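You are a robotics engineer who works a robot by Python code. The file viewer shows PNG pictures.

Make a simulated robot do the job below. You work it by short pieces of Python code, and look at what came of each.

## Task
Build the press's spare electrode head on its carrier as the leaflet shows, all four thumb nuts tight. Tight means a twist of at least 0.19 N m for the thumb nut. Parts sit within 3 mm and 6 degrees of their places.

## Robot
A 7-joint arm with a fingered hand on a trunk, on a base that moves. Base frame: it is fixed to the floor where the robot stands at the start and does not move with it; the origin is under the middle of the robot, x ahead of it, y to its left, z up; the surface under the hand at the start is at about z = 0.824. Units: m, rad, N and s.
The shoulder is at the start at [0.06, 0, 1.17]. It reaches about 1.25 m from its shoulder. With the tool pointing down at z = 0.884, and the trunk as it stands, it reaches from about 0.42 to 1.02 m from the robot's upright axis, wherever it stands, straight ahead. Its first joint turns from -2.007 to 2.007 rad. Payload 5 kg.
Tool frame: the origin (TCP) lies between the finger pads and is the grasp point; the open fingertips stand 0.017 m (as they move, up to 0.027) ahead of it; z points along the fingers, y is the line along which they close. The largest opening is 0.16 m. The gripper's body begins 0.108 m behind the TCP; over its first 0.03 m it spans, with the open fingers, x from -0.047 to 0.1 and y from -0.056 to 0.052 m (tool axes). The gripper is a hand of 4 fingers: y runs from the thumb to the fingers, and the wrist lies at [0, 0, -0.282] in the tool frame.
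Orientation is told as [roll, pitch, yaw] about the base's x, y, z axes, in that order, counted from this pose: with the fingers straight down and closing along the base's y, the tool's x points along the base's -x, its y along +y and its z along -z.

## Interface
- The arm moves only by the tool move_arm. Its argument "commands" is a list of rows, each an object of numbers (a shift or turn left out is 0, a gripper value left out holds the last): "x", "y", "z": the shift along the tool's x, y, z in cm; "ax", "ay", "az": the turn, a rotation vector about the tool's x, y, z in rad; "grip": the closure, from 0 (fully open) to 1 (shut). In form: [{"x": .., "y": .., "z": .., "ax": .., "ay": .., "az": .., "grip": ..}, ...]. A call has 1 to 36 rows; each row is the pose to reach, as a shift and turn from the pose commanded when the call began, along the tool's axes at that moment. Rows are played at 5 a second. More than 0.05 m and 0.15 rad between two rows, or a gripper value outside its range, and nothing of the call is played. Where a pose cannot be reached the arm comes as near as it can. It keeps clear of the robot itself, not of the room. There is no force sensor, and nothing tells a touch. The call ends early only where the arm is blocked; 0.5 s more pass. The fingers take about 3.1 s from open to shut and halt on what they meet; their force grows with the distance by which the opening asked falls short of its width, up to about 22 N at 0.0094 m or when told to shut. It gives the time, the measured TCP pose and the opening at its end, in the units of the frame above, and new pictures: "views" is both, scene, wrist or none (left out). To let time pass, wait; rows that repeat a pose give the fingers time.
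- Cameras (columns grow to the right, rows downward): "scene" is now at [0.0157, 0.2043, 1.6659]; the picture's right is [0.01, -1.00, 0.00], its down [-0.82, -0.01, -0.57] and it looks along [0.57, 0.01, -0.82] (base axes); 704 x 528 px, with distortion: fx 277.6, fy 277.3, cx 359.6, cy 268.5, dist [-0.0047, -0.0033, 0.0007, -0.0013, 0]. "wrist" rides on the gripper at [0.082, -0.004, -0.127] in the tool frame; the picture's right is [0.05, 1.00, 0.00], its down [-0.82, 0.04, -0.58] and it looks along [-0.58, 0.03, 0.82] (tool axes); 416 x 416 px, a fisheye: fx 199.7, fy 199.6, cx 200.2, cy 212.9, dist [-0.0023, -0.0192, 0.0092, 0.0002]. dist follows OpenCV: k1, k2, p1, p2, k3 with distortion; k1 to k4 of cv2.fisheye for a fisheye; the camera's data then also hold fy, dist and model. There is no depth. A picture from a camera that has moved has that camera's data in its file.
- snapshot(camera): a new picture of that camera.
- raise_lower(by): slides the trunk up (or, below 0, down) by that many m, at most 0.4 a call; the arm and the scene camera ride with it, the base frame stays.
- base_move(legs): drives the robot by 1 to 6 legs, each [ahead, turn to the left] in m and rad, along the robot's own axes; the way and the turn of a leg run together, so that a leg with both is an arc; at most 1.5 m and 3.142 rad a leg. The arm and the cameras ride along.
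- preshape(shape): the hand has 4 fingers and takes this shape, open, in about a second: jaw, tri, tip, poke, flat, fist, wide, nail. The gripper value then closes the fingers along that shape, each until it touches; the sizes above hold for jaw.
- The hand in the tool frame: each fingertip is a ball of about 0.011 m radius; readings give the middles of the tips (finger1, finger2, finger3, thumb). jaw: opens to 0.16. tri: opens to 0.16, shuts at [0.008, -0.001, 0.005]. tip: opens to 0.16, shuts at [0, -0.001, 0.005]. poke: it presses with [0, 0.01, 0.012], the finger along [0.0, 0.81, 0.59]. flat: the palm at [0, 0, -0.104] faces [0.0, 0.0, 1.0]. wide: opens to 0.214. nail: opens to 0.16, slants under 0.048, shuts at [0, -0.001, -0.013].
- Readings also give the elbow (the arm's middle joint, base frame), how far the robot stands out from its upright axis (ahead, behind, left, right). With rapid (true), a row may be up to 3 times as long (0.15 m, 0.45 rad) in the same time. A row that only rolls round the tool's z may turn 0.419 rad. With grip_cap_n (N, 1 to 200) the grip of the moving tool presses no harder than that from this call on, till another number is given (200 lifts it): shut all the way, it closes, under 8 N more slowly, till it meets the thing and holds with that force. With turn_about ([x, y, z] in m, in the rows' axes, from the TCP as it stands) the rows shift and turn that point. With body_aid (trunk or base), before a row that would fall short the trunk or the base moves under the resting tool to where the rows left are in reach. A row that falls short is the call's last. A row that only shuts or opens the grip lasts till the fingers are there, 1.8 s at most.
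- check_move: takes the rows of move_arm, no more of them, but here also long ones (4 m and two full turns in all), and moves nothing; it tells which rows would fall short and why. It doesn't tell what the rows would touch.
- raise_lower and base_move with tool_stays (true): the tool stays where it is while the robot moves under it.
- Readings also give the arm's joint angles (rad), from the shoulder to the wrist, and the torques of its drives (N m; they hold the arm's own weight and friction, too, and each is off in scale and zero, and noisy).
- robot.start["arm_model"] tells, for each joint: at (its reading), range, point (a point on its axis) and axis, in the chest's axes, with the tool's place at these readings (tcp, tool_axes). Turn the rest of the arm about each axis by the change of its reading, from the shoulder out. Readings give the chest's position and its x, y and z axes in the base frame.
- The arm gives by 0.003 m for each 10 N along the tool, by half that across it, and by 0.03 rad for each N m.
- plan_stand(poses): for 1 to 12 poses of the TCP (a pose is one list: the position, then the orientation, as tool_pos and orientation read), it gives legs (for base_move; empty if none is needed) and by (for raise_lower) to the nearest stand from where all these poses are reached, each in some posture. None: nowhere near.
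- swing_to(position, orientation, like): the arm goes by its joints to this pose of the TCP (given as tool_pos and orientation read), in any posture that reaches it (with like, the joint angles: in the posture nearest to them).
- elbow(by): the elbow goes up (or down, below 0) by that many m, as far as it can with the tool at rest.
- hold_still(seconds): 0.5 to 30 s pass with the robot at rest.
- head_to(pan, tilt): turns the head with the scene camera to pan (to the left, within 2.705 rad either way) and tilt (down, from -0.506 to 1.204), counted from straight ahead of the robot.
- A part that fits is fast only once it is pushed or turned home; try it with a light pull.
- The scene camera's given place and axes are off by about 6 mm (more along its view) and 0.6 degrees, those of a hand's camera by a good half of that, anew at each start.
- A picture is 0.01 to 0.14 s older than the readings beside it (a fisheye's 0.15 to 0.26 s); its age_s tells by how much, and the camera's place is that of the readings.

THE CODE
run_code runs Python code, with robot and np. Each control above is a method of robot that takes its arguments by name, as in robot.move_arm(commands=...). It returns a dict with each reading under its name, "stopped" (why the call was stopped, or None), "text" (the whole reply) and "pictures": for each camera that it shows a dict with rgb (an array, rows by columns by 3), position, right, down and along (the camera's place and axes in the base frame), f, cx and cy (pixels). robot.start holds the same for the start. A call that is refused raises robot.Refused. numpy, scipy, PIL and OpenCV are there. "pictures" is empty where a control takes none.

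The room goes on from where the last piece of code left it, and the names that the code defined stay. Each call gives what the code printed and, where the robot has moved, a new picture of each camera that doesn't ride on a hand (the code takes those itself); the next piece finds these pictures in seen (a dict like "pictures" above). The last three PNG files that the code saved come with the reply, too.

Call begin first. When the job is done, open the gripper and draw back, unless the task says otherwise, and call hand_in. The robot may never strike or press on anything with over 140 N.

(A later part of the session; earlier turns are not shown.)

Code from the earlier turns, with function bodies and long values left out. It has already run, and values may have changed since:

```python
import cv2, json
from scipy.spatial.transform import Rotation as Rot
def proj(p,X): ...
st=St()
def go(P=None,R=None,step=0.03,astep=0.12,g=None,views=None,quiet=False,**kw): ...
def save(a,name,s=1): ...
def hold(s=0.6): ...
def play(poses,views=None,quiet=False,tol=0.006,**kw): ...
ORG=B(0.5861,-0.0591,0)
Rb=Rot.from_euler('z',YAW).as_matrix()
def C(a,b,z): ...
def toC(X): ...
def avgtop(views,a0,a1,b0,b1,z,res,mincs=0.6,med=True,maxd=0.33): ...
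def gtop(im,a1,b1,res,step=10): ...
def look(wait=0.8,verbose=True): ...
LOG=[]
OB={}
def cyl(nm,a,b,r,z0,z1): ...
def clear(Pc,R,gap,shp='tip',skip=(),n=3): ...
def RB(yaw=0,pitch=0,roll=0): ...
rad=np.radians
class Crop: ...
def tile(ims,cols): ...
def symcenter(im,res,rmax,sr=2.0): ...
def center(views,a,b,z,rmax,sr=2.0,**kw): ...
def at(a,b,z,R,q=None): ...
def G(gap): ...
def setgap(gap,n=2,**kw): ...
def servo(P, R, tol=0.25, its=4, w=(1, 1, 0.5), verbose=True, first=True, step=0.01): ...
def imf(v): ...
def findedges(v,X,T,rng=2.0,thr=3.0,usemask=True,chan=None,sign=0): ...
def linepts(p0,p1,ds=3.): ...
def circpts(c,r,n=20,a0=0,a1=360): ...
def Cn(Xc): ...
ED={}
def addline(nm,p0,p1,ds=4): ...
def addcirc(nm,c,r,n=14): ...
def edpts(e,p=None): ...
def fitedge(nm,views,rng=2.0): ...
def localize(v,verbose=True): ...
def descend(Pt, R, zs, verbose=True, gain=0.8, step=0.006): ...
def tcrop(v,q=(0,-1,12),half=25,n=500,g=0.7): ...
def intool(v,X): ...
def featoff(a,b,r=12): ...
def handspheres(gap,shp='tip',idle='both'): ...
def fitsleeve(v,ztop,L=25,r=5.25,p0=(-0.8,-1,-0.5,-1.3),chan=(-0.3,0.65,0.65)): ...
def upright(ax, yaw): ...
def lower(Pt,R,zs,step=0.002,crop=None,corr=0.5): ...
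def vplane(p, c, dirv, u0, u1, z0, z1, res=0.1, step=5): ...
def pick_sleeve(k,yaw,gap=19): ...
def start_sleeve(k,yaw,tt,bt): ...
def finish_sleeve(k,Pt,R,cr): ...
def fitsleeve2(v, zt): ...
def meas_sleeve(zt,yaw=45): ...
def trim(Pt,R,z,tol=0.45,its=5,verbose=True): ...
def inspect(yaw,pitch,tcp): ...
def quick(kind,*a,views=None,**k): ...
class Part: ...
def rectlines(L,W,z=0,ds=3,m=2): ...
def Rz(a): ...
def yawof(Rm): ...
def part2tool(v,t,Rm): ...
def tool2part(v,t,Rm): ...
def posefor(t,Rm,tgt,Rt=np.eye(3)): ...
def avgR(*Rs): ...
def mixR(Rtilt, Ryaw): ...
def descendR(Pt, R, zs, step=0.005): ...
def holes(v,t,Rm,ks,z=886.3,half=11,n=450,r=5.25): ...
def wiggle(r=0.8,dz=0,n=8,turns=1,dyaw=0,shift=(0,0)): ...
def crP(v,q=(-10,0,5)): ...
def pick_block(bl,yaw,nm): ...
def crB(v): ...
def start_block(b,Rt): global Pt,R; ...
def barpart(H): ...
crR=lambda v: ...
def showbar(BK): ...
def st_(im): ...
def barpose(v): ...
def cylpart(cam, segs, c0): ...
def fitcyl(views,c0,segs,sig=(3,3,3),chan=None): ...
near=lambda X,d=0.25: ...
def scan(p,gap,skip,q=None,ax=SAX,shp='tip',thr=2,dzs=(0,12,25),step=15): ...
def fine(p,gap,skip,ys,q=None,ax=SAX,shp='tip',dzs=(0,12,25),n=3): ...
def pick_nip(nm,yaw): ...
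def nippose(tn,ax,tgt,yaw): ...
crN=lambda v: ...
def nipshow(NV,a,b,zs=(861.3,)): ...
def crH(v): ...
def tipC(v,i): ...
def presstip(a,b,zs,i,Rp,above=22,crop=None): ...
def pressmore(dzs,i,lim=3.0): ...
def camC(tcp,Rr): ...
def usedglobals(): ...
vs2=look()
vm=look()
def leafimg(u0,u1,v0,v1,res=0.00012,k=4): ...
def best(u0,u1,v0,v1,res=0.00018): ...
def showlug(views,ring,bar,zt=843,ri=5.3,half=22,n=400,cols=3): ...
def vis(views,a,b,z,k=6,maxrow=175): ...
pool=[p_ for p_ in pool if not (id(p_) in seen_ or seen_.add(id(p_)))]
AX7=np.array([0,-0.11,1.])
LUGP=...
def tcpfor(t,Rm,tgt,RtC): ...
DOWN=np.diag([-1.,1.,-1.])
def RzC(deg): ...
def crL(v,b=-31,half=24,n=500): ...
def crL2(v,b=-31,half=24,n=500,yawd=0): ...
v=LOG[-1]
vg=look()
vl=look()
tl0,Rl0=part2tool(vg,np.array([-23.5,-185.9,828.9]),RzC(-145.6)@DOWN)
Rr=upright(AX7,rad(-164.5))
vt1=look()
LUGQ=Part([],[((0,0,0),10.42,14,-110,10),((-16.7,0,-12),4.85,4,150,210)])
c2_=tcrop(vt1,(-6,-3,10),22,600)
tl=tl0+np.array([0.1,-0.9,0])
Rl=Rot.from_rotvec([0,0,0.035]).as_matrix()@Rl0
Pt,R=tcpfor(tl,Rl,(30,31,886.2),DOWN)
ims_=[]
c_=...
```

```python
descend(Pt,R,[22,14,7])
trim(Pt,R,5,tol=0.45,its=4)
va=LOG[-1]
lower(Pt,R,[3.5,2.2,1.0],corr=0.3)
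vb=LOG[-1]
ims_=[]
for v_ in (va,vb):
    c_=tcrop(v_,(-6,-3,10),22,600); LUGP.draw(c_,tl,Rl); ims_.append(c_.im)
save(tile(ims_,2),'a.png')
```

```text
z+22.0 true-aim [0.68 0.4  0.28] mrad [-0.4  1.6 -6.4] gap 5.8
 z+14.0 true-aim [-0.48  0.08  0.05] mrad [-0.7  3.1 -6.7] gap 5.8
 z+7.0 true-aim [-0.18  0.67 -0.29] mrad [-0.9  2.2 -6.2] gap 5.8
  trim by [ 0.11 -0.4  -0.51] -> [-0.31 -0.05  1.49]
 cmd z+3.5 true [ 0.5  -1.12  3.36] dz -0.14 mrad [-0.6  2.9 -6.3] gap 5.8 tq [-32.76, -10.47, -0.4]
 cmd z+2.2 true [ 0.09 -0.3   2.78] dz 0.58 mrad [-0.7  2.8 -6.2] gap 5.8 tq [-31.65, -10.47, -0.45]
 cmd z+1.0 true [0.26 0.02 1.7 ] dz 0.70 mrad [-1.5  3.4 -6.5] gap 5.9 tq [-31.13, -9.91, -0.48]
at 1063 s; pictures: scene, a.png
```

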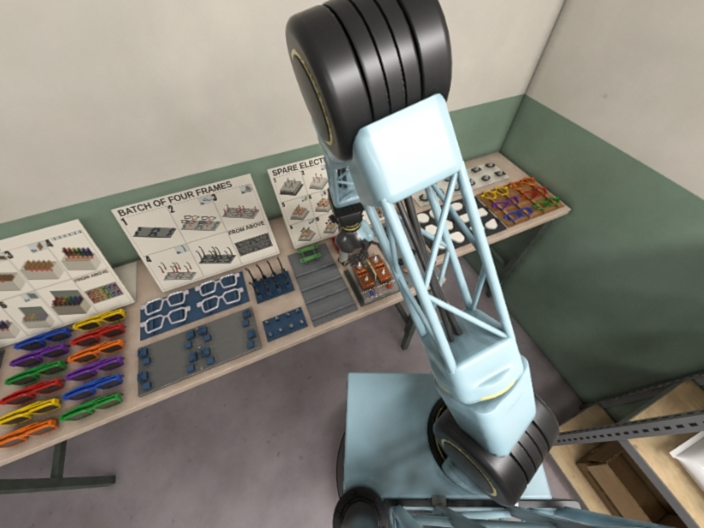

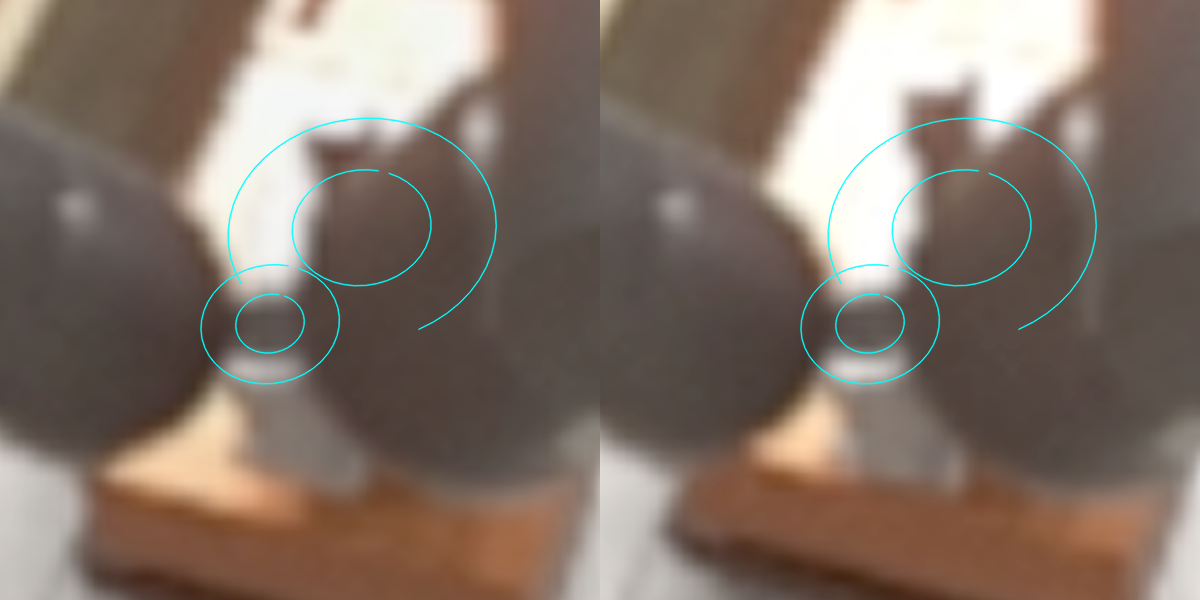

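```python
lower(Pt,R,[0.2],corr=0.0)
va=LOG[-1]
setgap(12.5,3)
vb=look()
go(st.P+np.array([0,0,0.006]),st.R,step=0.003,quiet=True)
go(st.P+np.array([0,0,0.05]),st.R,step=0.012,quiet=True)
cyl('lugL',46.7,31,5,883,898.3); cyl('lugLr',30,31,10.5,883,886.3); featoff(30,31,14); featoff(46,31,10)
go(C(60,20,965),RB(rad(-90)),quiet=True); vc0=look()
go(C(75,0,945),RB(rad(0)),quiet=True)
vc=look()
save(tile([crL2(vc0,31),crL2(vc,31),crL2(vc,-31)],3),'a.png')
save(vc['rgb'],'b.png',2)
```

```text
cmd z+0.2 true [ 0.06 -0.09  1.3 ] dz 1.10 mrad [-1.4  3.  -6.1] gap 5.8 tq [-30.57, -9.41, -0.39]
gap 0.0127 [[0.0297, 0.0958, 0.0052], [0.0004, 0.0145, 0.0058], [-0.0301, 0.0955, 0.0044], [0.0002, -0.0188, 0.0034]]
loc n=3/239 TCP [ 47.17  30.16 902.61] sd [0.11 0.11 0.09] -cmd [ 1.25 -2.99  0.4 ] rot-cmd [ 0.4  3.1 -6.8]
loc n=12/197 TCP [ 60.87  18.88 964.7 ] sd [0.15 0.11 0.11] -cmd [ 0.87 -1.12 -0.3 ] rot-cmd [-1.6  1.5  0.6]
loc n=12/270 TCP [ 74.88  -1.76 945.05] sd [0.12 0.08 0.08] -cmd [-0.12 -1.76  0.05] rot-cmd [-2.1  2.9 -1. ]
at 1077 s; pictures: scene, a.png, b.png
```

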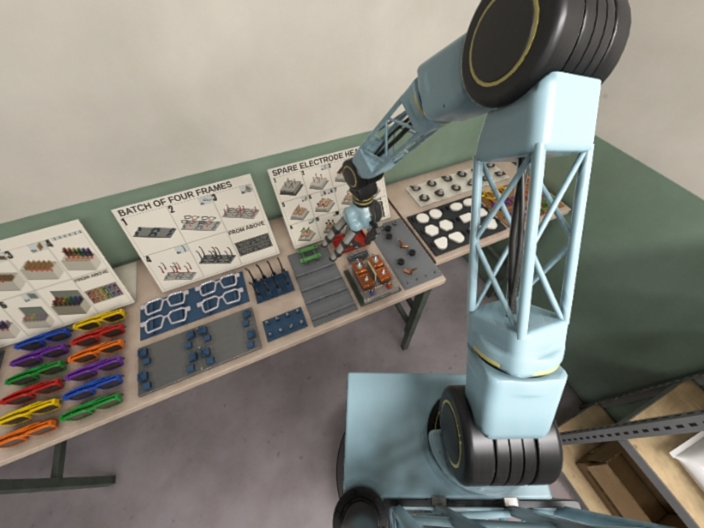

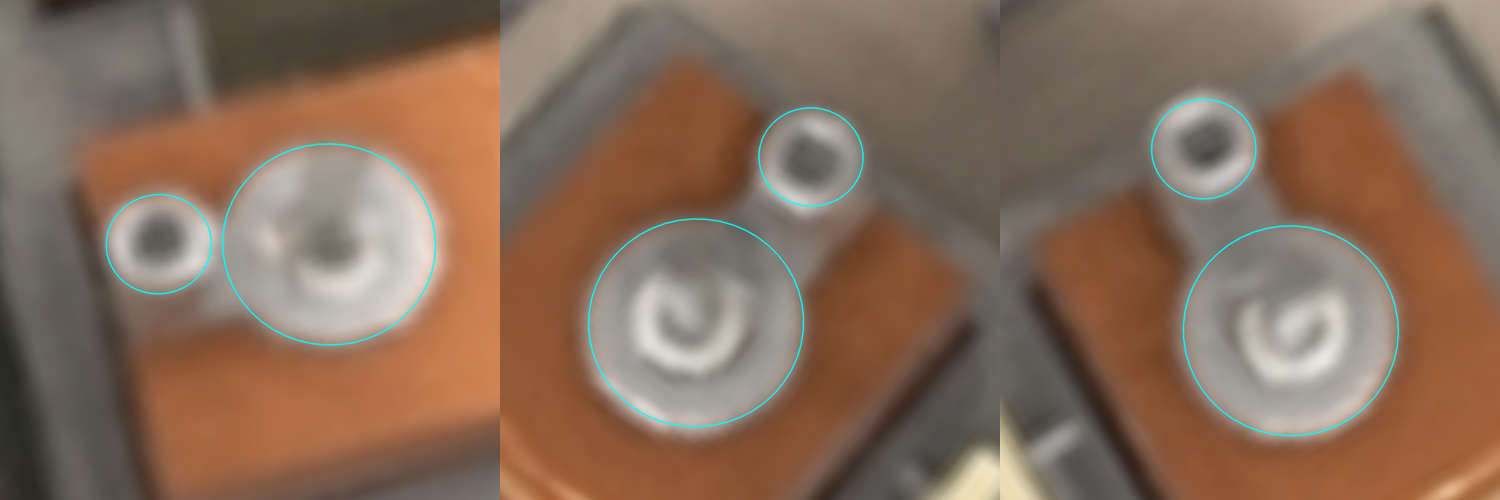

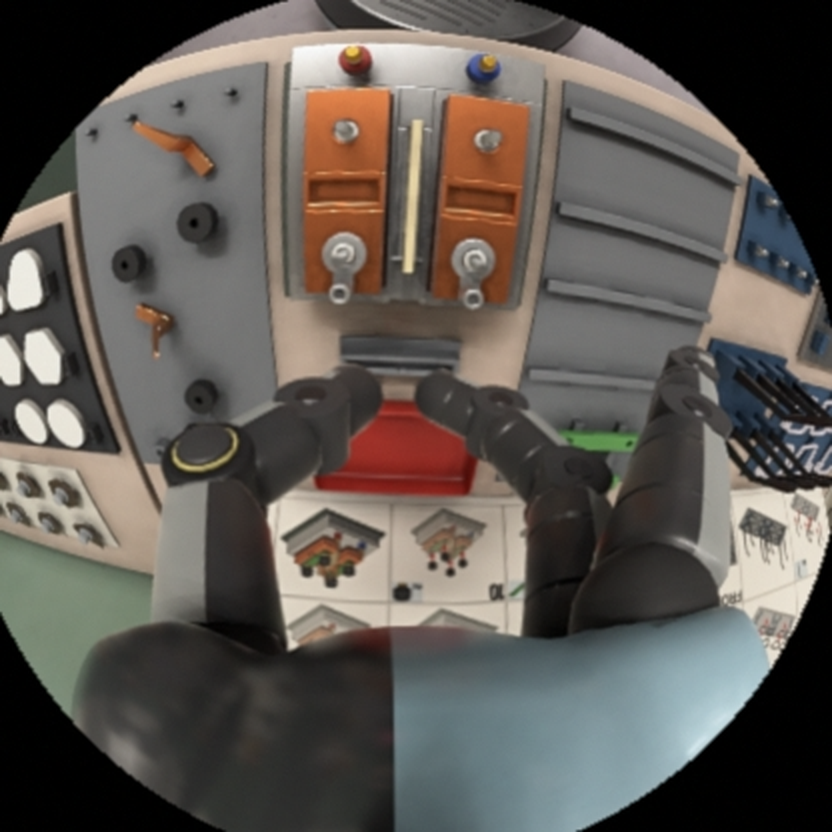

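```python
E0=vis(pool,-35,-137,845,8); E1=vis(pool,82,-172,845,8)
print([np.round(toC(v_['position'])) for v_ in E0]); print([np.round(toC(v_['position'])) for v_ in E1])
save(tile([Crop(v_,C(-36,-137,846),32,400,up=(0,0,1)).im for v_ in E0],4),'a.png')
save(tile([Crop(v_,C(82,-172,846),32,400,up=(0,0,1)).im for v_ in E1],4),'b.png')
save(tile([Crop(v_,C(0,31,883),28,500,up=(0,0,1)).im for v_ in (vs2,vc,vc0)],3),'c.png')
```

```text
[array([-121., -168.,  932.]), array([-139., -158.,  945.]), array([   6., -142., 1037.]), array([ -75., -142., 1037.]), array([ -52., -196., 1047.]), array([-134.,  -24.,  994.]), array([ -52., -165., 1072.]), array([-102.,  -43., 1057.])]
[array([ -70., -189.,  920.]), array([   6., -142., 1037.]), array([ 128., -186., 1060.]), array([-121., -168.,  932.]), array([  67., -168., 1073.]), array([-139., -158.,  945.]), array([-52., -26., 993.]), array([ 109.,  -78., 1113.])]
at 1077 s; pictures: a.png, b.png, c.png
```

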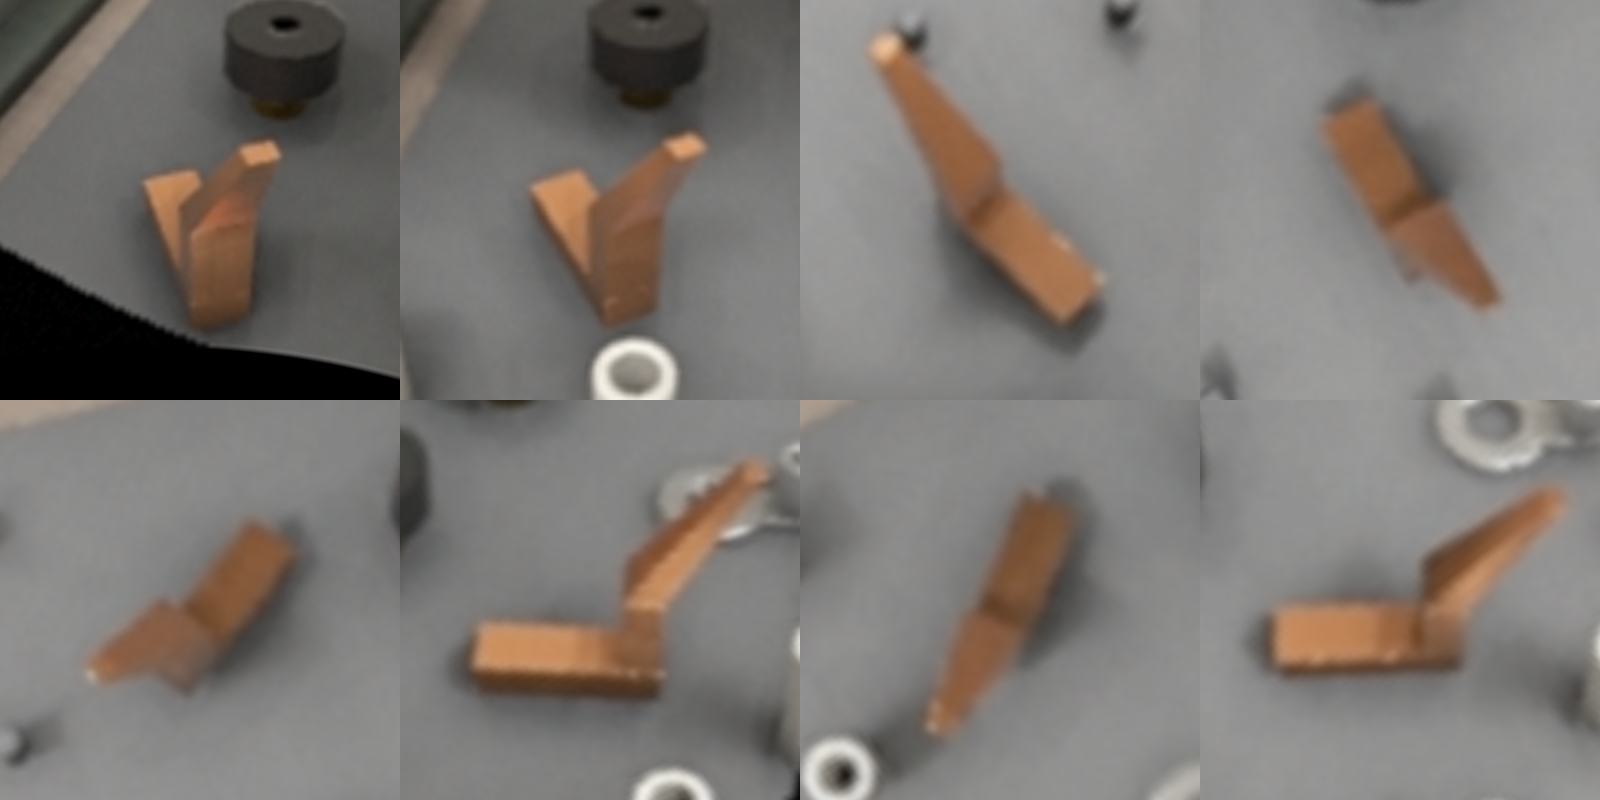

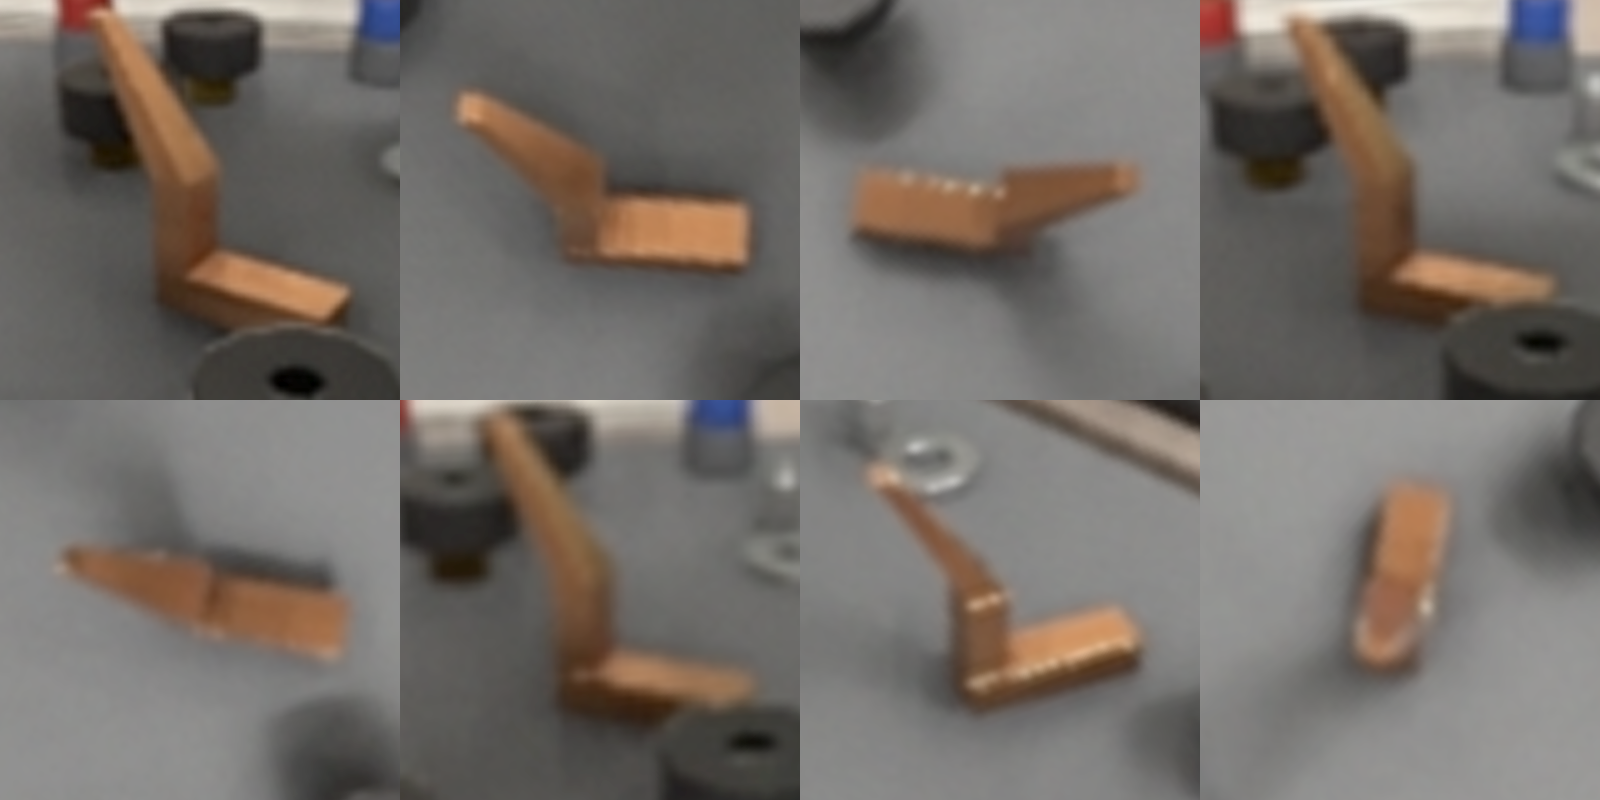

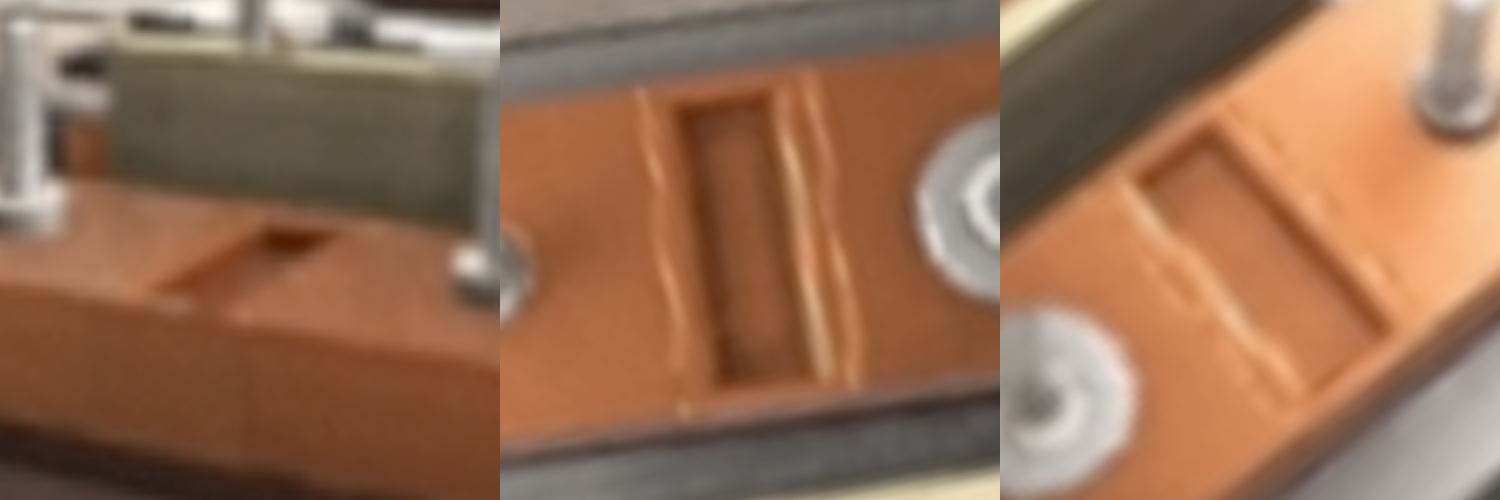

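```python
def elec_hulls(s):
    Lf_,Wd,Hf,Tp,Hp,Ht,Ut,Tt,Wt=s
    def bx(u0,u1,w,z0,z1): return np.array([[u,y_,z_] for u in (u0,u1) for y_ in (-w/2,w/2) for z_ in (z0,z1)])
    tipv=np.array([[u,y_,Hp] for u in (Lf_/2-Tp,Lf_/2) for y_ in (-Wd/2,Wd/2)]+[[u,y_,Ht] for u in (Ut-Tt/2,Ut+Tt/2) for y_ in (-Wt/2,Wt/2)])
    return [bx(-Lf_/2,Lf_/2,Wd,0,Hf),bx(Lf_/2-Tp,Lf_/2,Wd,0,Hp),tipv]
def Cw(Xc): return ORG+(np.atleast_2d(Xc)/1000)@Rb.T if abs(C(0,0,0)[2]-ORG[2])<1e-9 else None
print(ORG,C(0,0,0),Cw([[10,20,830]]),C(10,20,830))
def copper(rgb):
    f_=rgb.astype(np.float32); return (f_[...,0]-f_[...,2])/(f_[...,0]+f_[...,2]+8)
def rendersil(v,hullsW,roi,ss=6,sig=0.9):
    x0,y0,x1,y1=roi; m_=np.zeros(((y1-y0)*ss,(x1-x0)*ss),np.uint8)
    for h_ in hullsW:
        uv_=(proj(v,h_)-np.array([x0-0.5,y0-0.5]))*ss-0.5
        hp=cv2.convexHull(uv_.astype(np.float32))[:,0]
        cv2.fillConvexPoly(m_,np.round(hp*16).astype(np.int32),255,cv2.LINE_8,4)
    m_=cv2.GaussianBlur(m_.astype(np.float32)/255,(0,0),sig*ss*0.9)
    return cv2.resize(m_,(x1-x0,y1-y0),interpolation=cv2.INTER_AREA)
def roiof(v,hullsW,m=5):
    uv_=proj(v,np.vstack(hullsW)); lo=np.floor(uv_.min(0)-m).astype(int); hi=np.ceil(uv_.max(0)+m).astype(int)
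    return (max(lo[0],0),max(lo[1],0),min(hi[0],416),min(hi[1],416))
def silfit(items,fn,x0,sig,steps,feat=copper,lo=0.04,hi=0.30,its=8,verbose=True,handm=False):
    # items: list of (view,key); fn(x,view,key)->world hulls
    x0=np.array(x0,float); sig=np.array(sig,float); steps=np.array(steps,float); x=x0.copy()
    dat=[]
    for v_,k_ in items:
        h_=fn(x0,v_,k_); roi=roiof(v_,h_); s0=rendersil(v_,h_,roi)
        ob=np.clip((feat(v_['rgb'])[roi[1]:roi[3],roi[0]:roi[2]]-lo)/(hi-lo),0,1)
        w_=(cv2.dilate((s0>0.5).astype(np.uint8),np.ones((7,7),np.uint8))>0)
        w_&=v_['rgb'][roi[1]:roi[3],roi[0]:roi[2]].sum(2)>30
        if handm is not False: w_&=handm(v_)[roi[1]:roi[3],roi[0]:roi[2]]
        dat.append((v_,k_,roi,ob,w_))
    def resid(x): return np.concatenate([(rendersil(v_,fn(x,v_,k_),roi)-ob)[w_] for v_,k_,roi,ob,w_ in dat])
    for it in range(its):
        r0=resid(x); J=np.stack([(resid(x+np.eye(len(x))[i]*steps[i])-resid(x-np.eye(len(x))[i]*steps[i]))/(2*steps[i]) for i in range(len(x))],1)
        w2=1/(1+(r0/0.3)**2)/0.35**2
        A=J.T@(J*w2[:,None])+np.diag(1/sig**2); g_=J.T@(r0*w2)+(x-x0)/sig**2
        dx=-np.linalg.solve(A,g_); x=x+dx
        if np.max(np.abs(dx/steps))<0.1: break
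    sd=np.sqrt(np.diag(np.linalg.inv(A)))
    if verbose: print('x',x.round(2),'\nsd',sd.round(2),'rms',np.sqrt((r0**2).mean()).round(3),'its',it+1)
    return x
def elecW(s,a,b,z,yawd): return [Cw(h_@RzC(yawd).T+np.array([a,b,z])) for h_ in elec_hulls(s)]
def fnE(x,v,k): return elecW(x[:9],x[9+3*k],x[10+3*k],826,x[11+3*k])
E0=[v_ for v_ in vis(pool,-35,-137,845,14)]; E1=vis(pool,82,-172,845,14)
xE=silfit([(v_,0) for v_ in E0]+[(v_,1) for v_ in E1],fnE,[30,9.5,5.5,7,23,47,27,3,4.5,-31.4,-133.9,-144.4,79,-180.5,67.5],[2]*9+[3,3,8]*2,[0.3]*9+[0.3,0.3,1]*2)
```

```text
[0.5626 0.1746 0.    ] [0.5626 0.1746 0.    ] [[0.5632 0.197  0.83  ]] [0.5632 0.197  0.83  ]
x [  30.65    9.84    8.73    6.47   22.79   48.11   27.41    3.37    4.06  -31.33 -134.61 -143.37   79.24 -180.79   65.71] 
sd [0.08 0.05 0.08 0.09 0.16 0.12 0.09 0.14 0.11 0.04 0.03 0.1  0.05 0.05 0.17] rms 0.15 its 8
at 1077 s; pictures: none, as the robot has not moved
```

```python
def drawhulls(c_,hullsW,col=(0,255,255)):
    for h_ in hullsW:
        for i_,j_ in [(0,1),(2,3),(4,5),(6,7),(0,2),(1,3),(4,6),(5,7),(0,4),(1,5),(2,6),(3,7)]:
            c_.line(np.array([h_[i_],h_[j_]]),col=col)
def showE(views,hW,half=30,n=400,cols=4):
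    ims_=[]
    for v_ in views:
        c_=Crop(v_,np.vstack(hW).mean(0),half,n,up=(0,0,1)); drawhulls(c_,hW); ims_.append(c_.im)
    return tile(ims_,cols)
save(showE(E0[:6],fnE(xE,None,0),n=500,cols=3),'a.png'); save(showE(E1[:3]+[E1[3],E1[5],E1[6]],fnE(xE,None,1),n=500,cols=3),'b.png')
```

```text
at 1077 s; pictures: a.png, b.png
```

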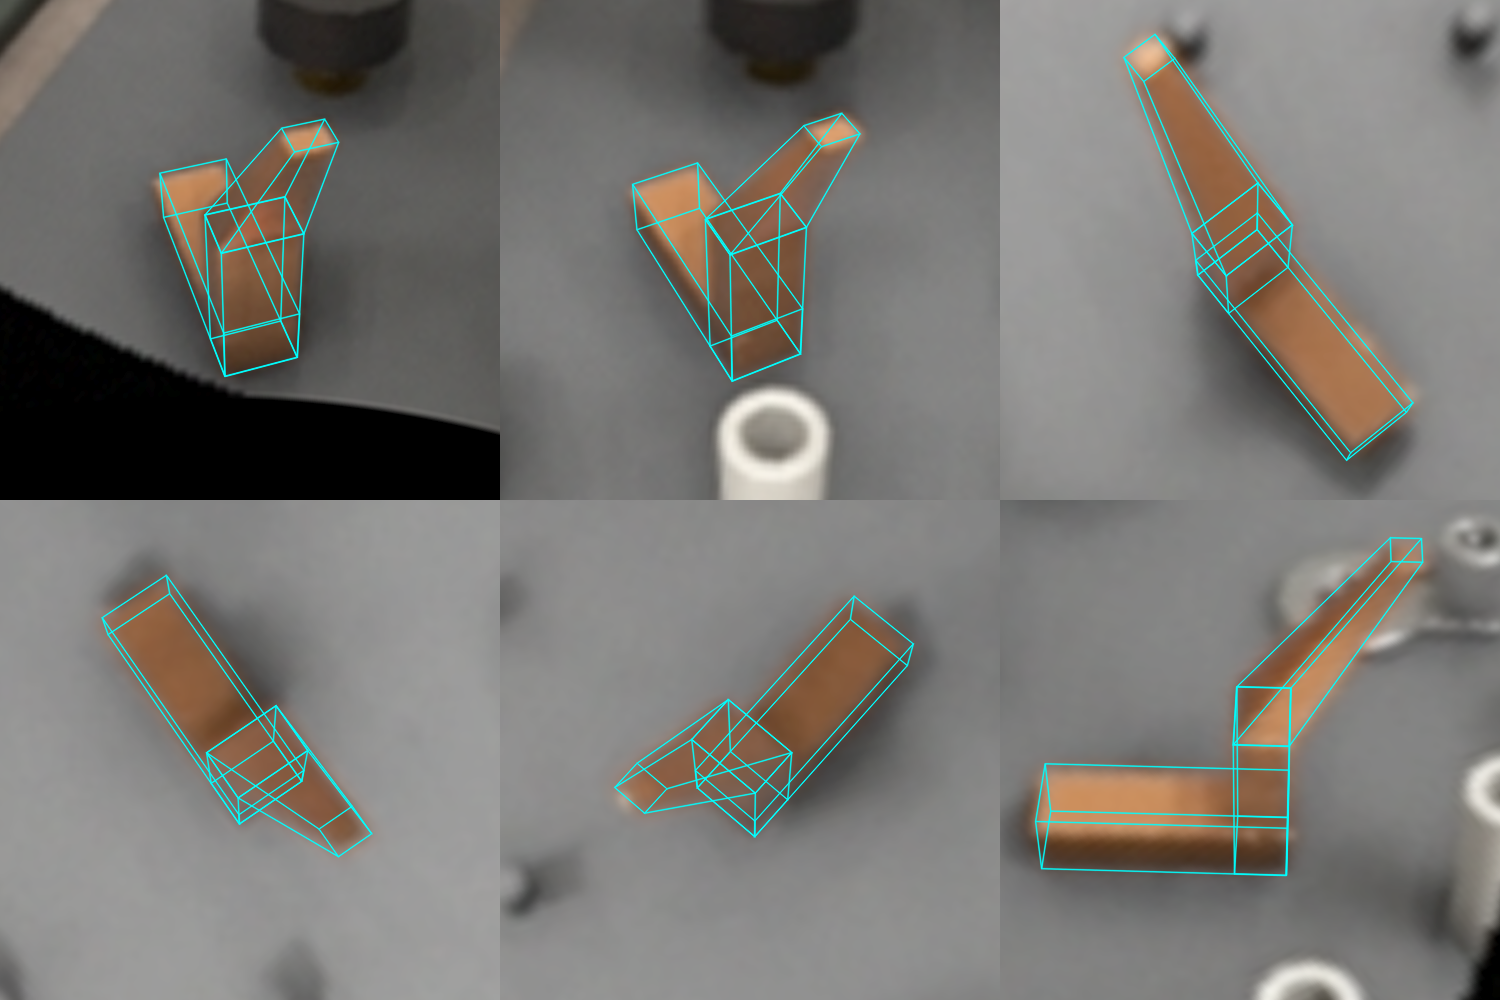

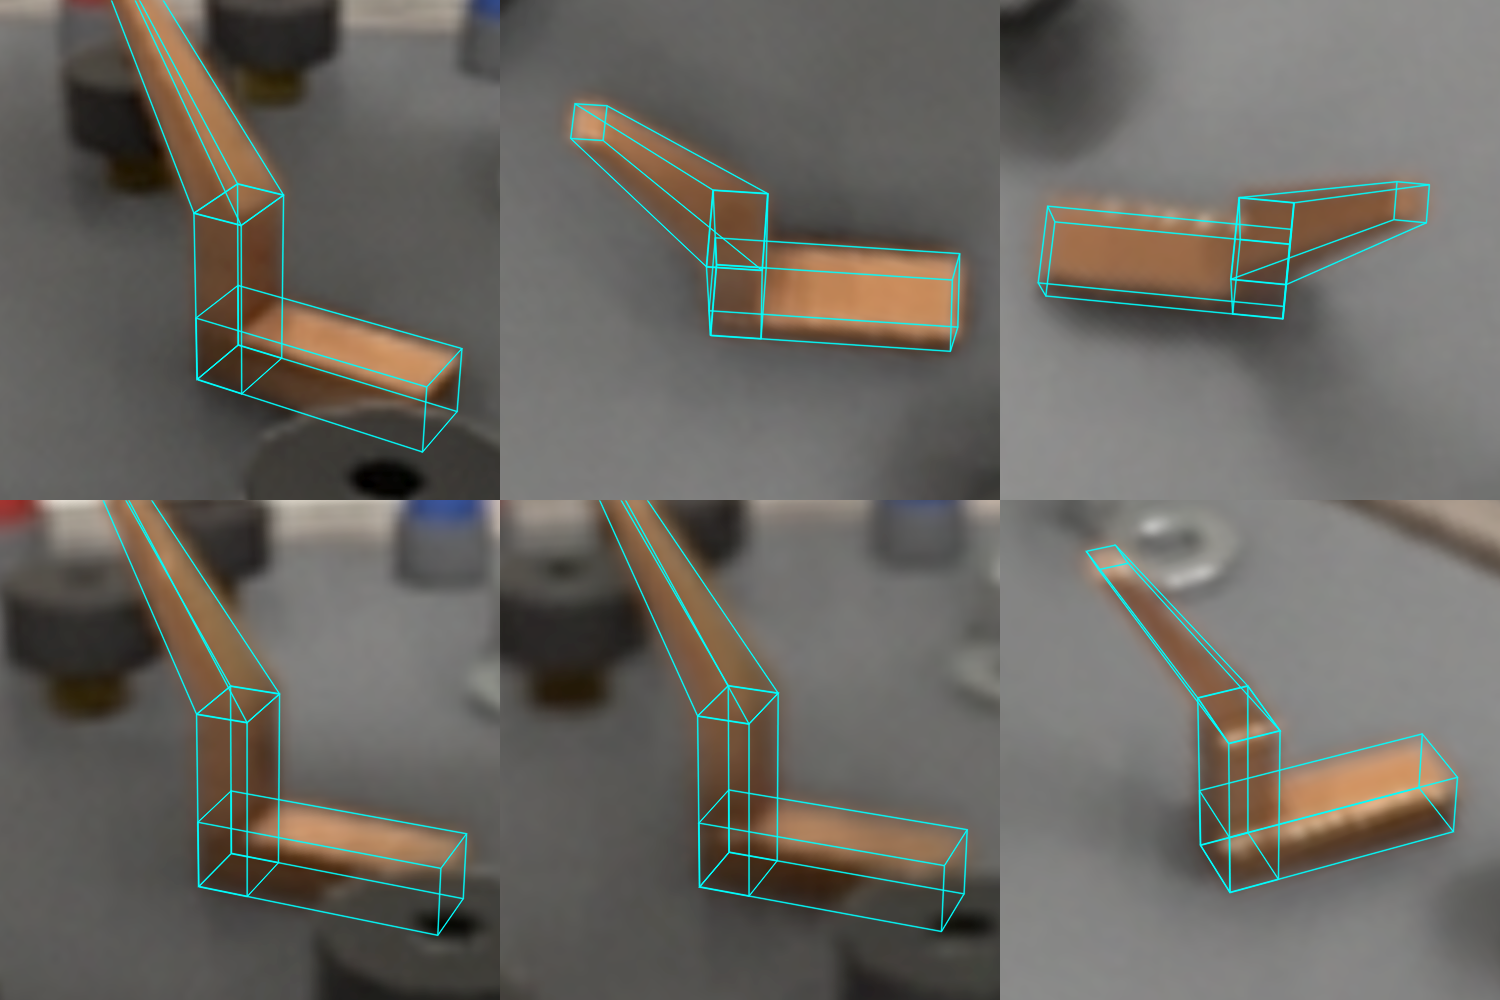

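```python
print([ (j_['range'],round(j_['at'],2)) for j_ in robot.start['arm_model']['joints']] if 'joints' in robot.start['arm_model'] else robot.start['arm_model'].keys())
print(np.round(st.r['joint angles'],2))
ES=np.array([30.2,9.8,7.2,6.5,23,48,27.3,3.4,4.1])
def eu(h): return ES[0]/2-ES[3]/2+(h-ES[4])/(ES[5]-ES[4])*(ES[6]-(ES[0]/2-ES[3]/2))
def ept(pose,u,h): return np.array([pose[0]+u*np.cos(rad(pose[2])),pose[1]+u*np.sin(rad(pose[2])),pose[3]+h])
EP0=(-31.33,-134.6,-143.4,826); EP1=(79.24,-180.8,65.7,826); EL=(0,31,-90,879.2); ER=(0,-31,90,879.2)
for h_ in (31,35,38):
    print('h',h_,'u',eu(h_))
    fine(ept(EP0,eu(h_),h_),16,('e0','e0t'),[-143.4],n=3)
    fine(ept(EP1,eu(h_),h_),16,('e1','e1t'),[65.7],n=3)
    for gp_ in (4,13):
        fine(ept(EL,eu(h_),h_),gp_,(),[-90],n=4)
        fine(ept(ER,eu(h_),h_),gp_,(),[-270],n=4)
PKV=[vc,vc0,vm]+[v_ for v_ in LOG[-60:] if toC(v_['Pt'])[2]>912 and abs(toC(v_['Pt'])[1])<70 and toC(v_['Pt'])[0]<100]
print(len(PKV))
save(tile([gtop(avgtop([vc],-15,15,-55,55,zz,0.08),15,55,0.08,5) for zz in (883.2,)]+[gtop(avgtop(PKV,-15,15,-55,55,zz,0.08),15,55,0.08,5) for zz in (883.2,879.2)],1),'a.png')
```

```text
dict_keys(['at', 'range', 'point', 'axis', 'slides', 'tcp', 'tool_axes'])
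[-0.02  0.59  0.4   1.95 -0.36  0.67 -1.35]
h 31 u 16.794
   -143.4 [(6.4, 'nut1', 'j30'), (13.5, 'pin0', 'th'), (14.7, 'pin1', 'th')]
   65.7 [(7.8, 'e0', 'j30'), (8.2, 'e0t', 'i30'), (11.6, 'nut0', 'j-30')]
   -90 [(4.8, 'barrier', 'th'), (7.6, 'studFL', 'th'), (8.0, 'studRL', 'f0'), (15.3, 'blockL', 'th')]
   -270 [(4.8, 'barrier', 'th'), (7.6, 'studRR', 'th'), (8.0, 'studFR', 'f0'), (15.3, 'blockR', 'th')]
   -90 [(4.5, 'barrier', 'th'), (5.4, 'studFL', 'th'), (6.2, 'studRL', 'f0'), (15.0, 'blockL', 'th')]
   -270 [(4.5, 'barrier', 'th'), (5.4, 'studRR', 'th'), (6.2, 'studFR', 'f0'), (14.1, 'lugRr', 'th')]
h 35 u 19.266
   -143.4 [(10.5, 'nut1', 'j30'), (15.6, 'pin1', 'th'), (16.3, 'pin0', 'th')]
   65.7 [(10.8, 'e0', 'j30'), (12.3, 'e0t', 'i30'), (16.1, 'nut0', 'j-30')]
   -90 [(6.2, 'barrier', 'th'), (11.3, 'studFL', 'th'), (11.7, 'studRL', 'f0'), (19.3, 'blockL', 'th')]
   -270 [(6.2, 'barrier', 'th'), (11.3, 'studRR', 'th'), (11.7, 'studFR', 'f0'), (19.3, 'blockR', 'th')]
   -90 [(5.9, 'barrier', 'th'), (8.9, 'studFL', 'th'), (9.8, 'studRL', 'f0'), (19.0, 'blockL', 'th')]
   -270 [(5.9, 'barrier', 'th'), (8.9, 'studRR', 'th'), (9.8, 'studFR', 'f0'), (18.6, 'lugRr', 'th')]
h 38 u 21.119999999999997
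   -143.4 [(13.6, 'nut1', 'j30'), (16.7, 'pin1', 'th'), (18.6, 'pin0', 'th')]
   65.7 [(13.4, 'e0', 'j30'), (15.1, 'e0t', 'j30'), (19.5, 'nut0', 'j-30')]
   -90 [(7.9, 'barrier', 'th'), (13.9, 'studFL', 'th'), (14.4, 'studRL', 'f0'), (22.4, 'blockL', 'th')]
   -270 [(7.9, 'barrier', 'th'), (13.9, 'studRR', 'th'), (14.4, 'studFR', 'f0'), (22.4, 'blockR', 'th')]
   -90 [(7.6, 'barrier', 'th'), (11.6, 'studFL', 'th'), (12.4, 'studRL', 'f0'), (22.0, 'blockL', 'th')]
   -270 [(7.6, 'barrier', 'th'), (11.6, 'studRR', 'th'), (12.4, 'studFR', 'f0'), (22.0, 'blockR', 'th')]
19
at 1077 s; pictures: a.png
```

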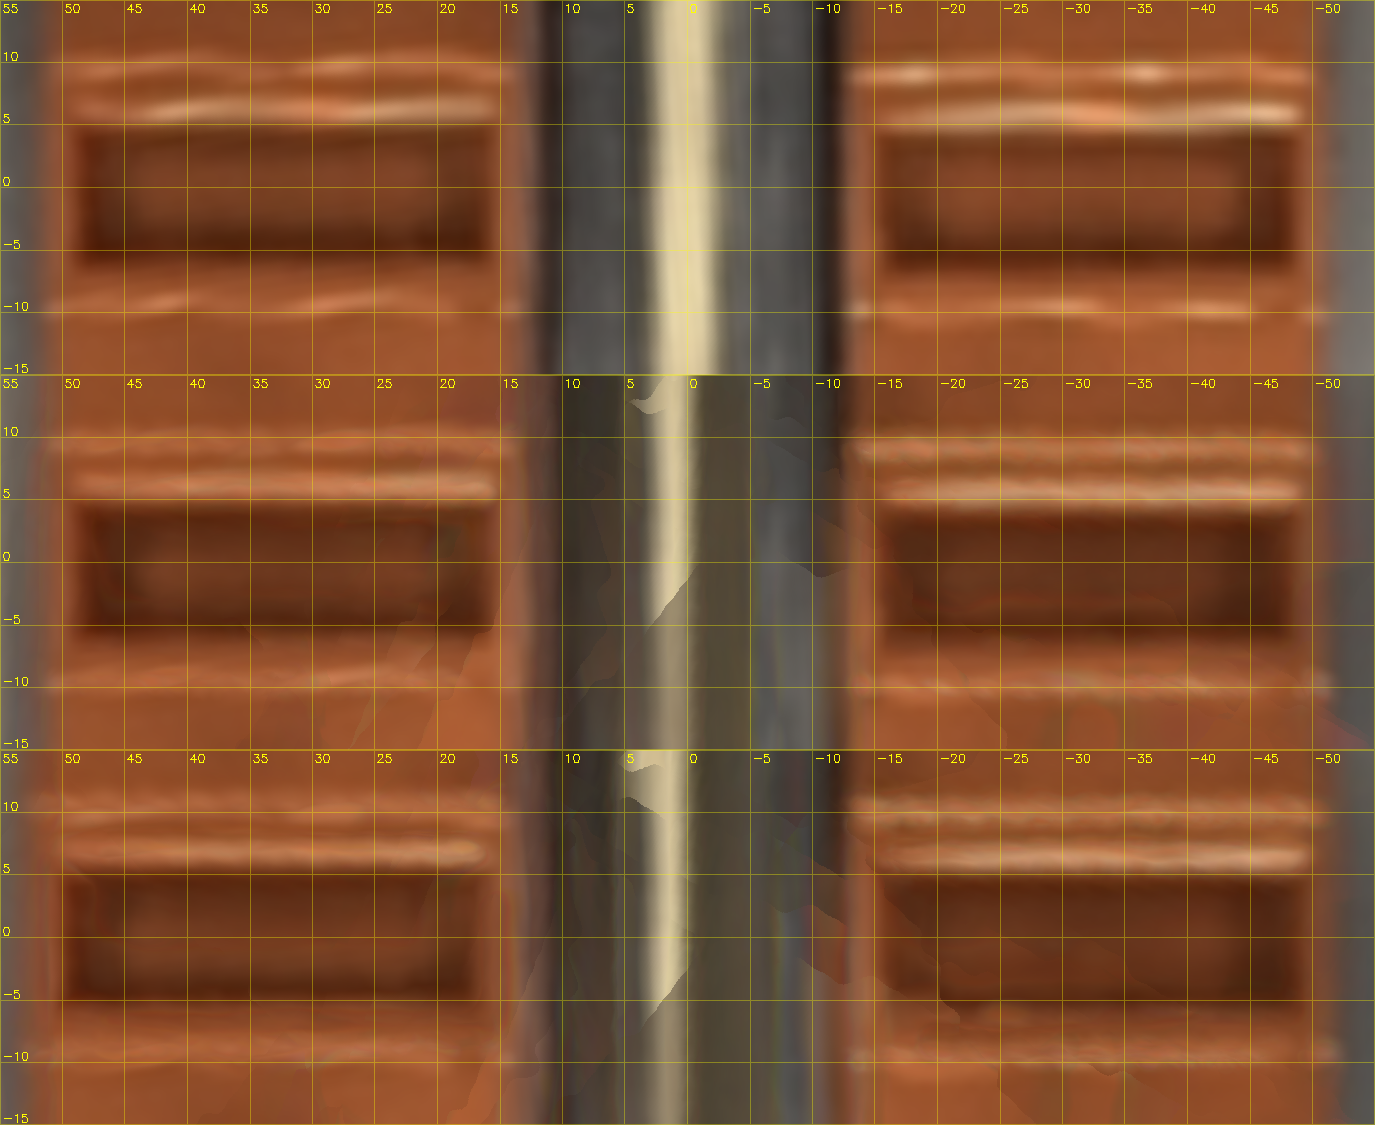

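```python
print(robot.start['arm_model']['range'])
for v_ in LOG[::12]:
    print(np.round(toC(v_['Pt'])), round(np.degrees(yawof(v_['Rt'])),0) if callable(yawof) else '', np.round(v_['q'],2))
```

```text
[[-1.95477, 1.95477], [-0.31416, 2.70526], [-2.56563, 2.56563], [0.03491, 2.56563], [-2.86234, 2.86234], [-2.00713, 2.00713], [-3.00197, 3.00197]]
[ -71. -111.  872.] 110.0 [-0.28  0.55 -0.22  2.27  0.33  0.35 -0.57]
[163.  32. 937.] 160.0 [-0.46  0.69 -0.07  1.72  0.07  0.74 -0.87]
[-31. -30. 887.] 160.0 [-0.2   0.52  0.03  2.26  0.19  0.32 -1.18]
[ 32. -28. 934.] -110.0 [ 0.16  0.61  0.53  2.01 -0.38  0.69 -2.19]
[ 32. -28. 887.] -110.0 [ 0.12  0.68  0.48  2.02 -0.43  0.61 -2.15]
[ 29.  31. 935.] -110.0 [ 0.08  0.6   0.55  2.04 -0.39  0.68 -2.07]
[ -71. -149.  850.] 13.0 [-0.36  0.63 -0.35  2.24  0.41  0.31  1.03]
[-30.  32. 897.] 160.0 [-0.1   0.51  0.27  2.27 -0.11  0.34 -0.78]
[102. 131. 847.] -154.0 [-0.31  0.77  0.3   1.88 -0.34  0.53 -1.2 ]
[ 16.  32. 898.] -155.0 [-0.12  0.58  0.31  2.12 -0.3   0.49 -1.35]
[101. 167. 845.] -155.0 [-0.38  0.78  0.3   1.86 -0.37  0.55 -1.1 ]
[-17. -29. 898.] -156.0 [ 0.02  0.55  0.33  2.19 -0.34  0.44 -1.42]
[ 29. 150. 915.] -155.0 [-0.64  0.48 -0.    2.27 -0.53  0.11 -0.85]
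[ -0.  32. 906.] -155.0 [-0.09  0.55  0.34  2.16 -0.31  0.48 -1.35]
[-33. 206. 863.] 25.0 [-0.98  0.61 -0.27  2.18  0.31  0.4   1.61]
[  1. -32. 904.] 25.0 [-0.57  0.55 -0.32  2.15  0.29  0.48  1.17]
[114.   0. 888.] 115.0 [-0.34  0.66  0.02  1.92 -0.01  0.48 -0.08]
[ -0.   1. 914.] -155.0 [ 0.1   0.56  0.47  2.14 -0.31  0.52 -1.43]
[ -1. -13. 950.] -155.0 [ 0.07  0.48  0.46  2.14 -0.38  0.59 -1.35]
[ -0.   2. 903.] -155.0 [ 0.09  0.58  0.46  2.15 -0.36  0.49 -1.38]
[ -1.   2. 902.] -155.0 [ 0.08  0.58  0.44  2.15 -0.31  0.49 -1.43]
[-71. -33. 916.] 27.0 [-0.57  0.44 -0.32  2.33  0.19  0.38  1.21]
[-72. -31. 880.] 27.0 [-0.55  0.52 -0.28  2.33  0.22  0.3   1.2 ]
[ 201. -207.  886.] -159.0 [ 0.28  0.97  0.57  1.44 -0.52  0.9  -1.52]
[-74.  31. 887.] -155.0 [ 0.13  0.55  0.55  2.35 -0.61  0.37 -1.08]
[-73.  32. 883.] -155.0 [ 0.12  0.55  0.53  2.34 -0.61  0.37 -1.08]
[-74.  53. 898.] -155.0 [ 0.    0.51  0.51  2.34 -0.64  0.42 -0.96]
[  -0. -121.  981.] -155.0 [ 0.32  0.48  0.52  2.07 -0.38  0.68 -1.55]
[ 158. -215.  891.] -174.0 [ 0.26  0.87  0.41  1.57 -0.29  0.78 -1.44]
[ 47. -31. 903.] -174.0 [ 0.12  0.63  0.43  2.04 -0.27  0.51 -1.2 ]
[ 46.  30. 931.] 42.0 [-0.75  0.56 -0.37  2.06  0.16  0.54  1.14]
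at 1077 s; pictures: none, as the robot has not moved
```

```python
EAX=np.array([0,-0.10,1.]); QE=np.array([0,-1.3,4.7]); HE=34
def showEv(v,pose,half=32,n=600):
    hW=elecW(ES,pose[0],pose[1],pose[3],pose[2]); c_=Crop(v,np.vstack(hW).mean(0),half,n,up=(0,0,1)); drawhulls(c_,hW); return c_.im
setgap(20,3)
R=upright(EAX,rad(EP0[2])); Pt=at(*ept(EP0,eu(HE),HE),R,QE)
go(C(40,-80,975),RB(rad(-60)),quiet=True)
go(Pt+np.array([0,0,0.08]),R,quiet=True)
descend(Pt,R,[50,32])
print(np.round(st.r['joint angles'],2))
v=LOG[-1]; print([tipC(v,i).round(1) for i in range(4)], ept(EP0,eu(HE),HE))
save(tile([showEv(LOG[-2],EP0),showEv(v,EP0)],2),'a.png')
```

```text
gap 0.0206 [[0.0304, 0.1188, -0.0103], [0.0005, 0.0203, 0.0054], [-0.0296, 0.1255, -0.0154], [-0.0002, -0.023, 0.0036]]
 z+50.0 true-aim [1.04 0.2  0.61] mrad [-1.  -2.5  3.7] gap 20.6
 z+32.0 true-aim [ 0.29 -0.34 -0.63] mrad [-3.9 -2.9  3.2] gap 20.6
[-0.26  0.52 -0.21  2.24  0.16  0.31  0.42]
[array([  48.9, -222.3,  918.8]), array([ -32.7, -163. ,  892.9]), array([   4.5, -263.1,  924.6]), array([ -59.2, -128.8,  890.2])] [ -46.3009 -145.7184  860.    ]
at 1087 s; pictures: scene, a.png
```

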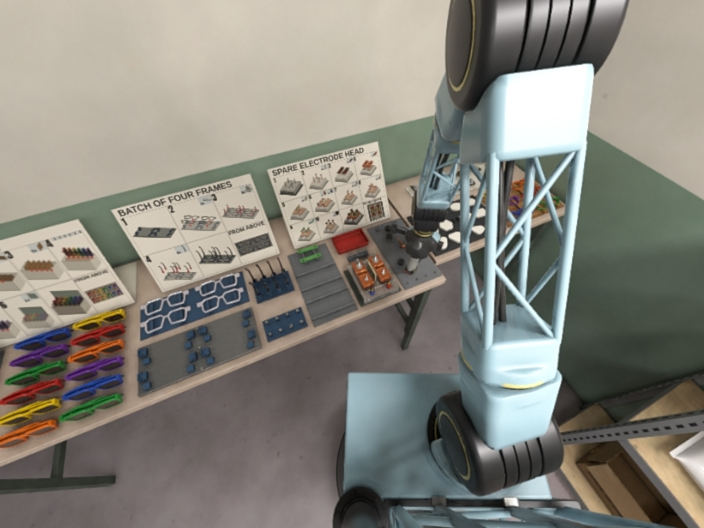

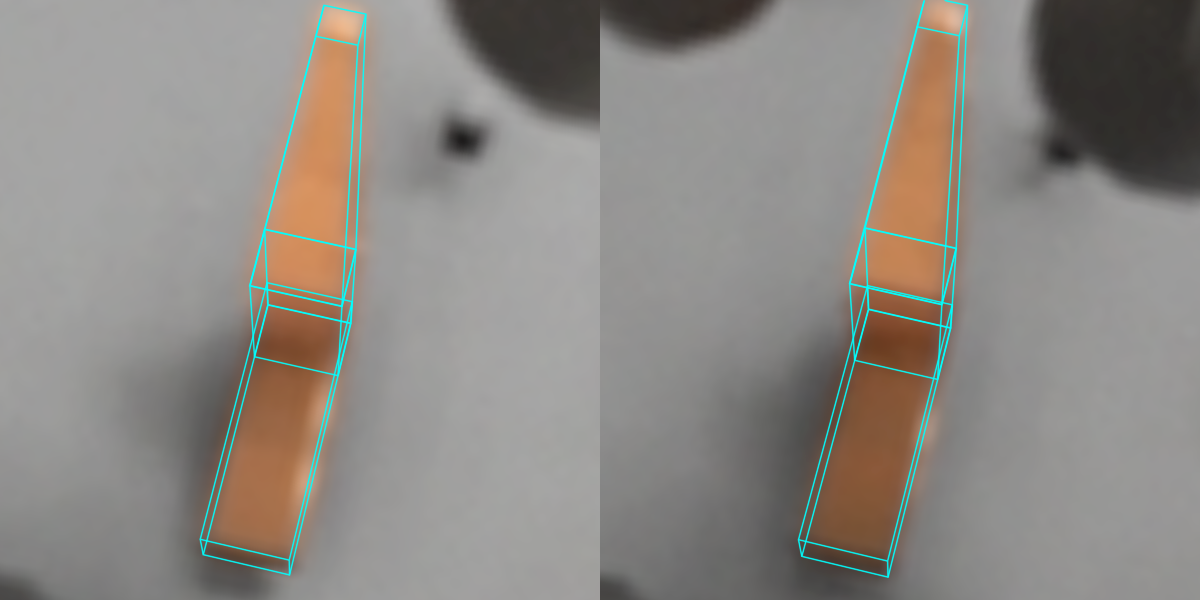

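```python
descend(Pt,R,[18,8,1])
setgap(14,3)
trim(Pt,R,0,tol=0.5,its=4)
v=LOG[-1]; print([tipC(v,i).round(1) for i in range(4)], ept(EP0,eu(HE),HE))
featoff(-31,-135,20); featoff(-50,-148,14)
play([(st.P,st.R,1.0)]*2,grip_cap_n=14,quiet=True); hold(0.6)
vg=look(); print([tipC(vg,i).round(1) for i in range(4)], vg['gap'])
go(st.P+np.array([0,0,0.010]),st.R,step=0.003,quiet=True)
go(st.P+np.array([0,0,0.02]),st.R,step=0.01,quiet=True)
vl=look(); print(vl['gap'])
# part frame for the electrode: z up, x toward the tip
te0,Re0=part2tool(v,np.array([EP0[0],EP0[1],826.]),RzC(EP0[2]))
print(te0,Re0)
def elecT(v,t,Rm): return [v['Pt']+((h_@Rm.T+t)/1000)@v['Rt'].T for h_ in elec_hulls(ES)]
def showET(v,t,Rm,half=32,n=500):
    hW=elecT(v,t,Rm); c_=Crop(v,np.vstack(hW).mean(0),half,n,up=(0,0,1)); drawhulls(c_,hW); return c_.im
save(tile([showET(v_,te0,Re0) for v_ in (v,vg,vl)],3),'a.png')
```

```text
z+18.0 true-aim [ 0.72 -0.28  0.06] mrad [-1.4 -1.6  3.6] gap 20.6
 z+8.0 true-aim [-1.46 -0.02  0.52] mrad [-0.8 -2.6  4. ] gap 20.6
 z+1.0 true-aim [ 0.44  0.49 -0.82] mrad [-1.6 -3.3  3.9] gap 20.6
gap 0.0148 [[0.0294, 0.1254, -0.0149], [-0.0006, 0.0166, 0.0061], [-0.0296, 0.1255, -0.0154], [-0.0002, -0.02, 0.0039]]
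  trim by [-0.26 -0.29 -0.05] -> [0.46 0.49 0.17]
  trim by [-0.27 -0.29 -0.05] -> [0.47 0.49 0.19]
  trim by [-0.28 -0.29 -0.06] -> [ 0.16 -0.36  0.04]
[array([  51.6, -227.8,  892.6]), array([ -35.9, -160.8,  860.5]), array([   2.9, -261.8,  891.2]), array([ -57.5, -131.2,  858.9])] [ -46.3009 -145.7184  860.    ]
loc n=1/117 TCP [ -45.65 -146.76  864.79] sd [0.09 0.06 0.12] -cmd [ 1.44 -1.71 -0.62] rot-cmd [-1.1 -3.8  3.6]
[array([  35. , -204.6,  868.9]), array([ -39.4, -155. ,  860.1]), array([ -12.9, -240.8,  870. ]), array([ -54.5, -135.1,  860.6])] 4.6
loc n=2/133 TCP [ -45.26 -147.21  895.23] sd [0.12 0.08 0.15] -cmd [ 1.83 -2.16 -0.18] rot-cmd [-1.  -2.2  3.8]
4.6
[18.6424 -5.1245 38.5714] [[-1.     -0.0036  0.0025]
 [-0.0034  0.9947  0.1027]
 [-0.0029  0.1027 -0.9947]]
at 1101 s; pictures: scene, a.png
```

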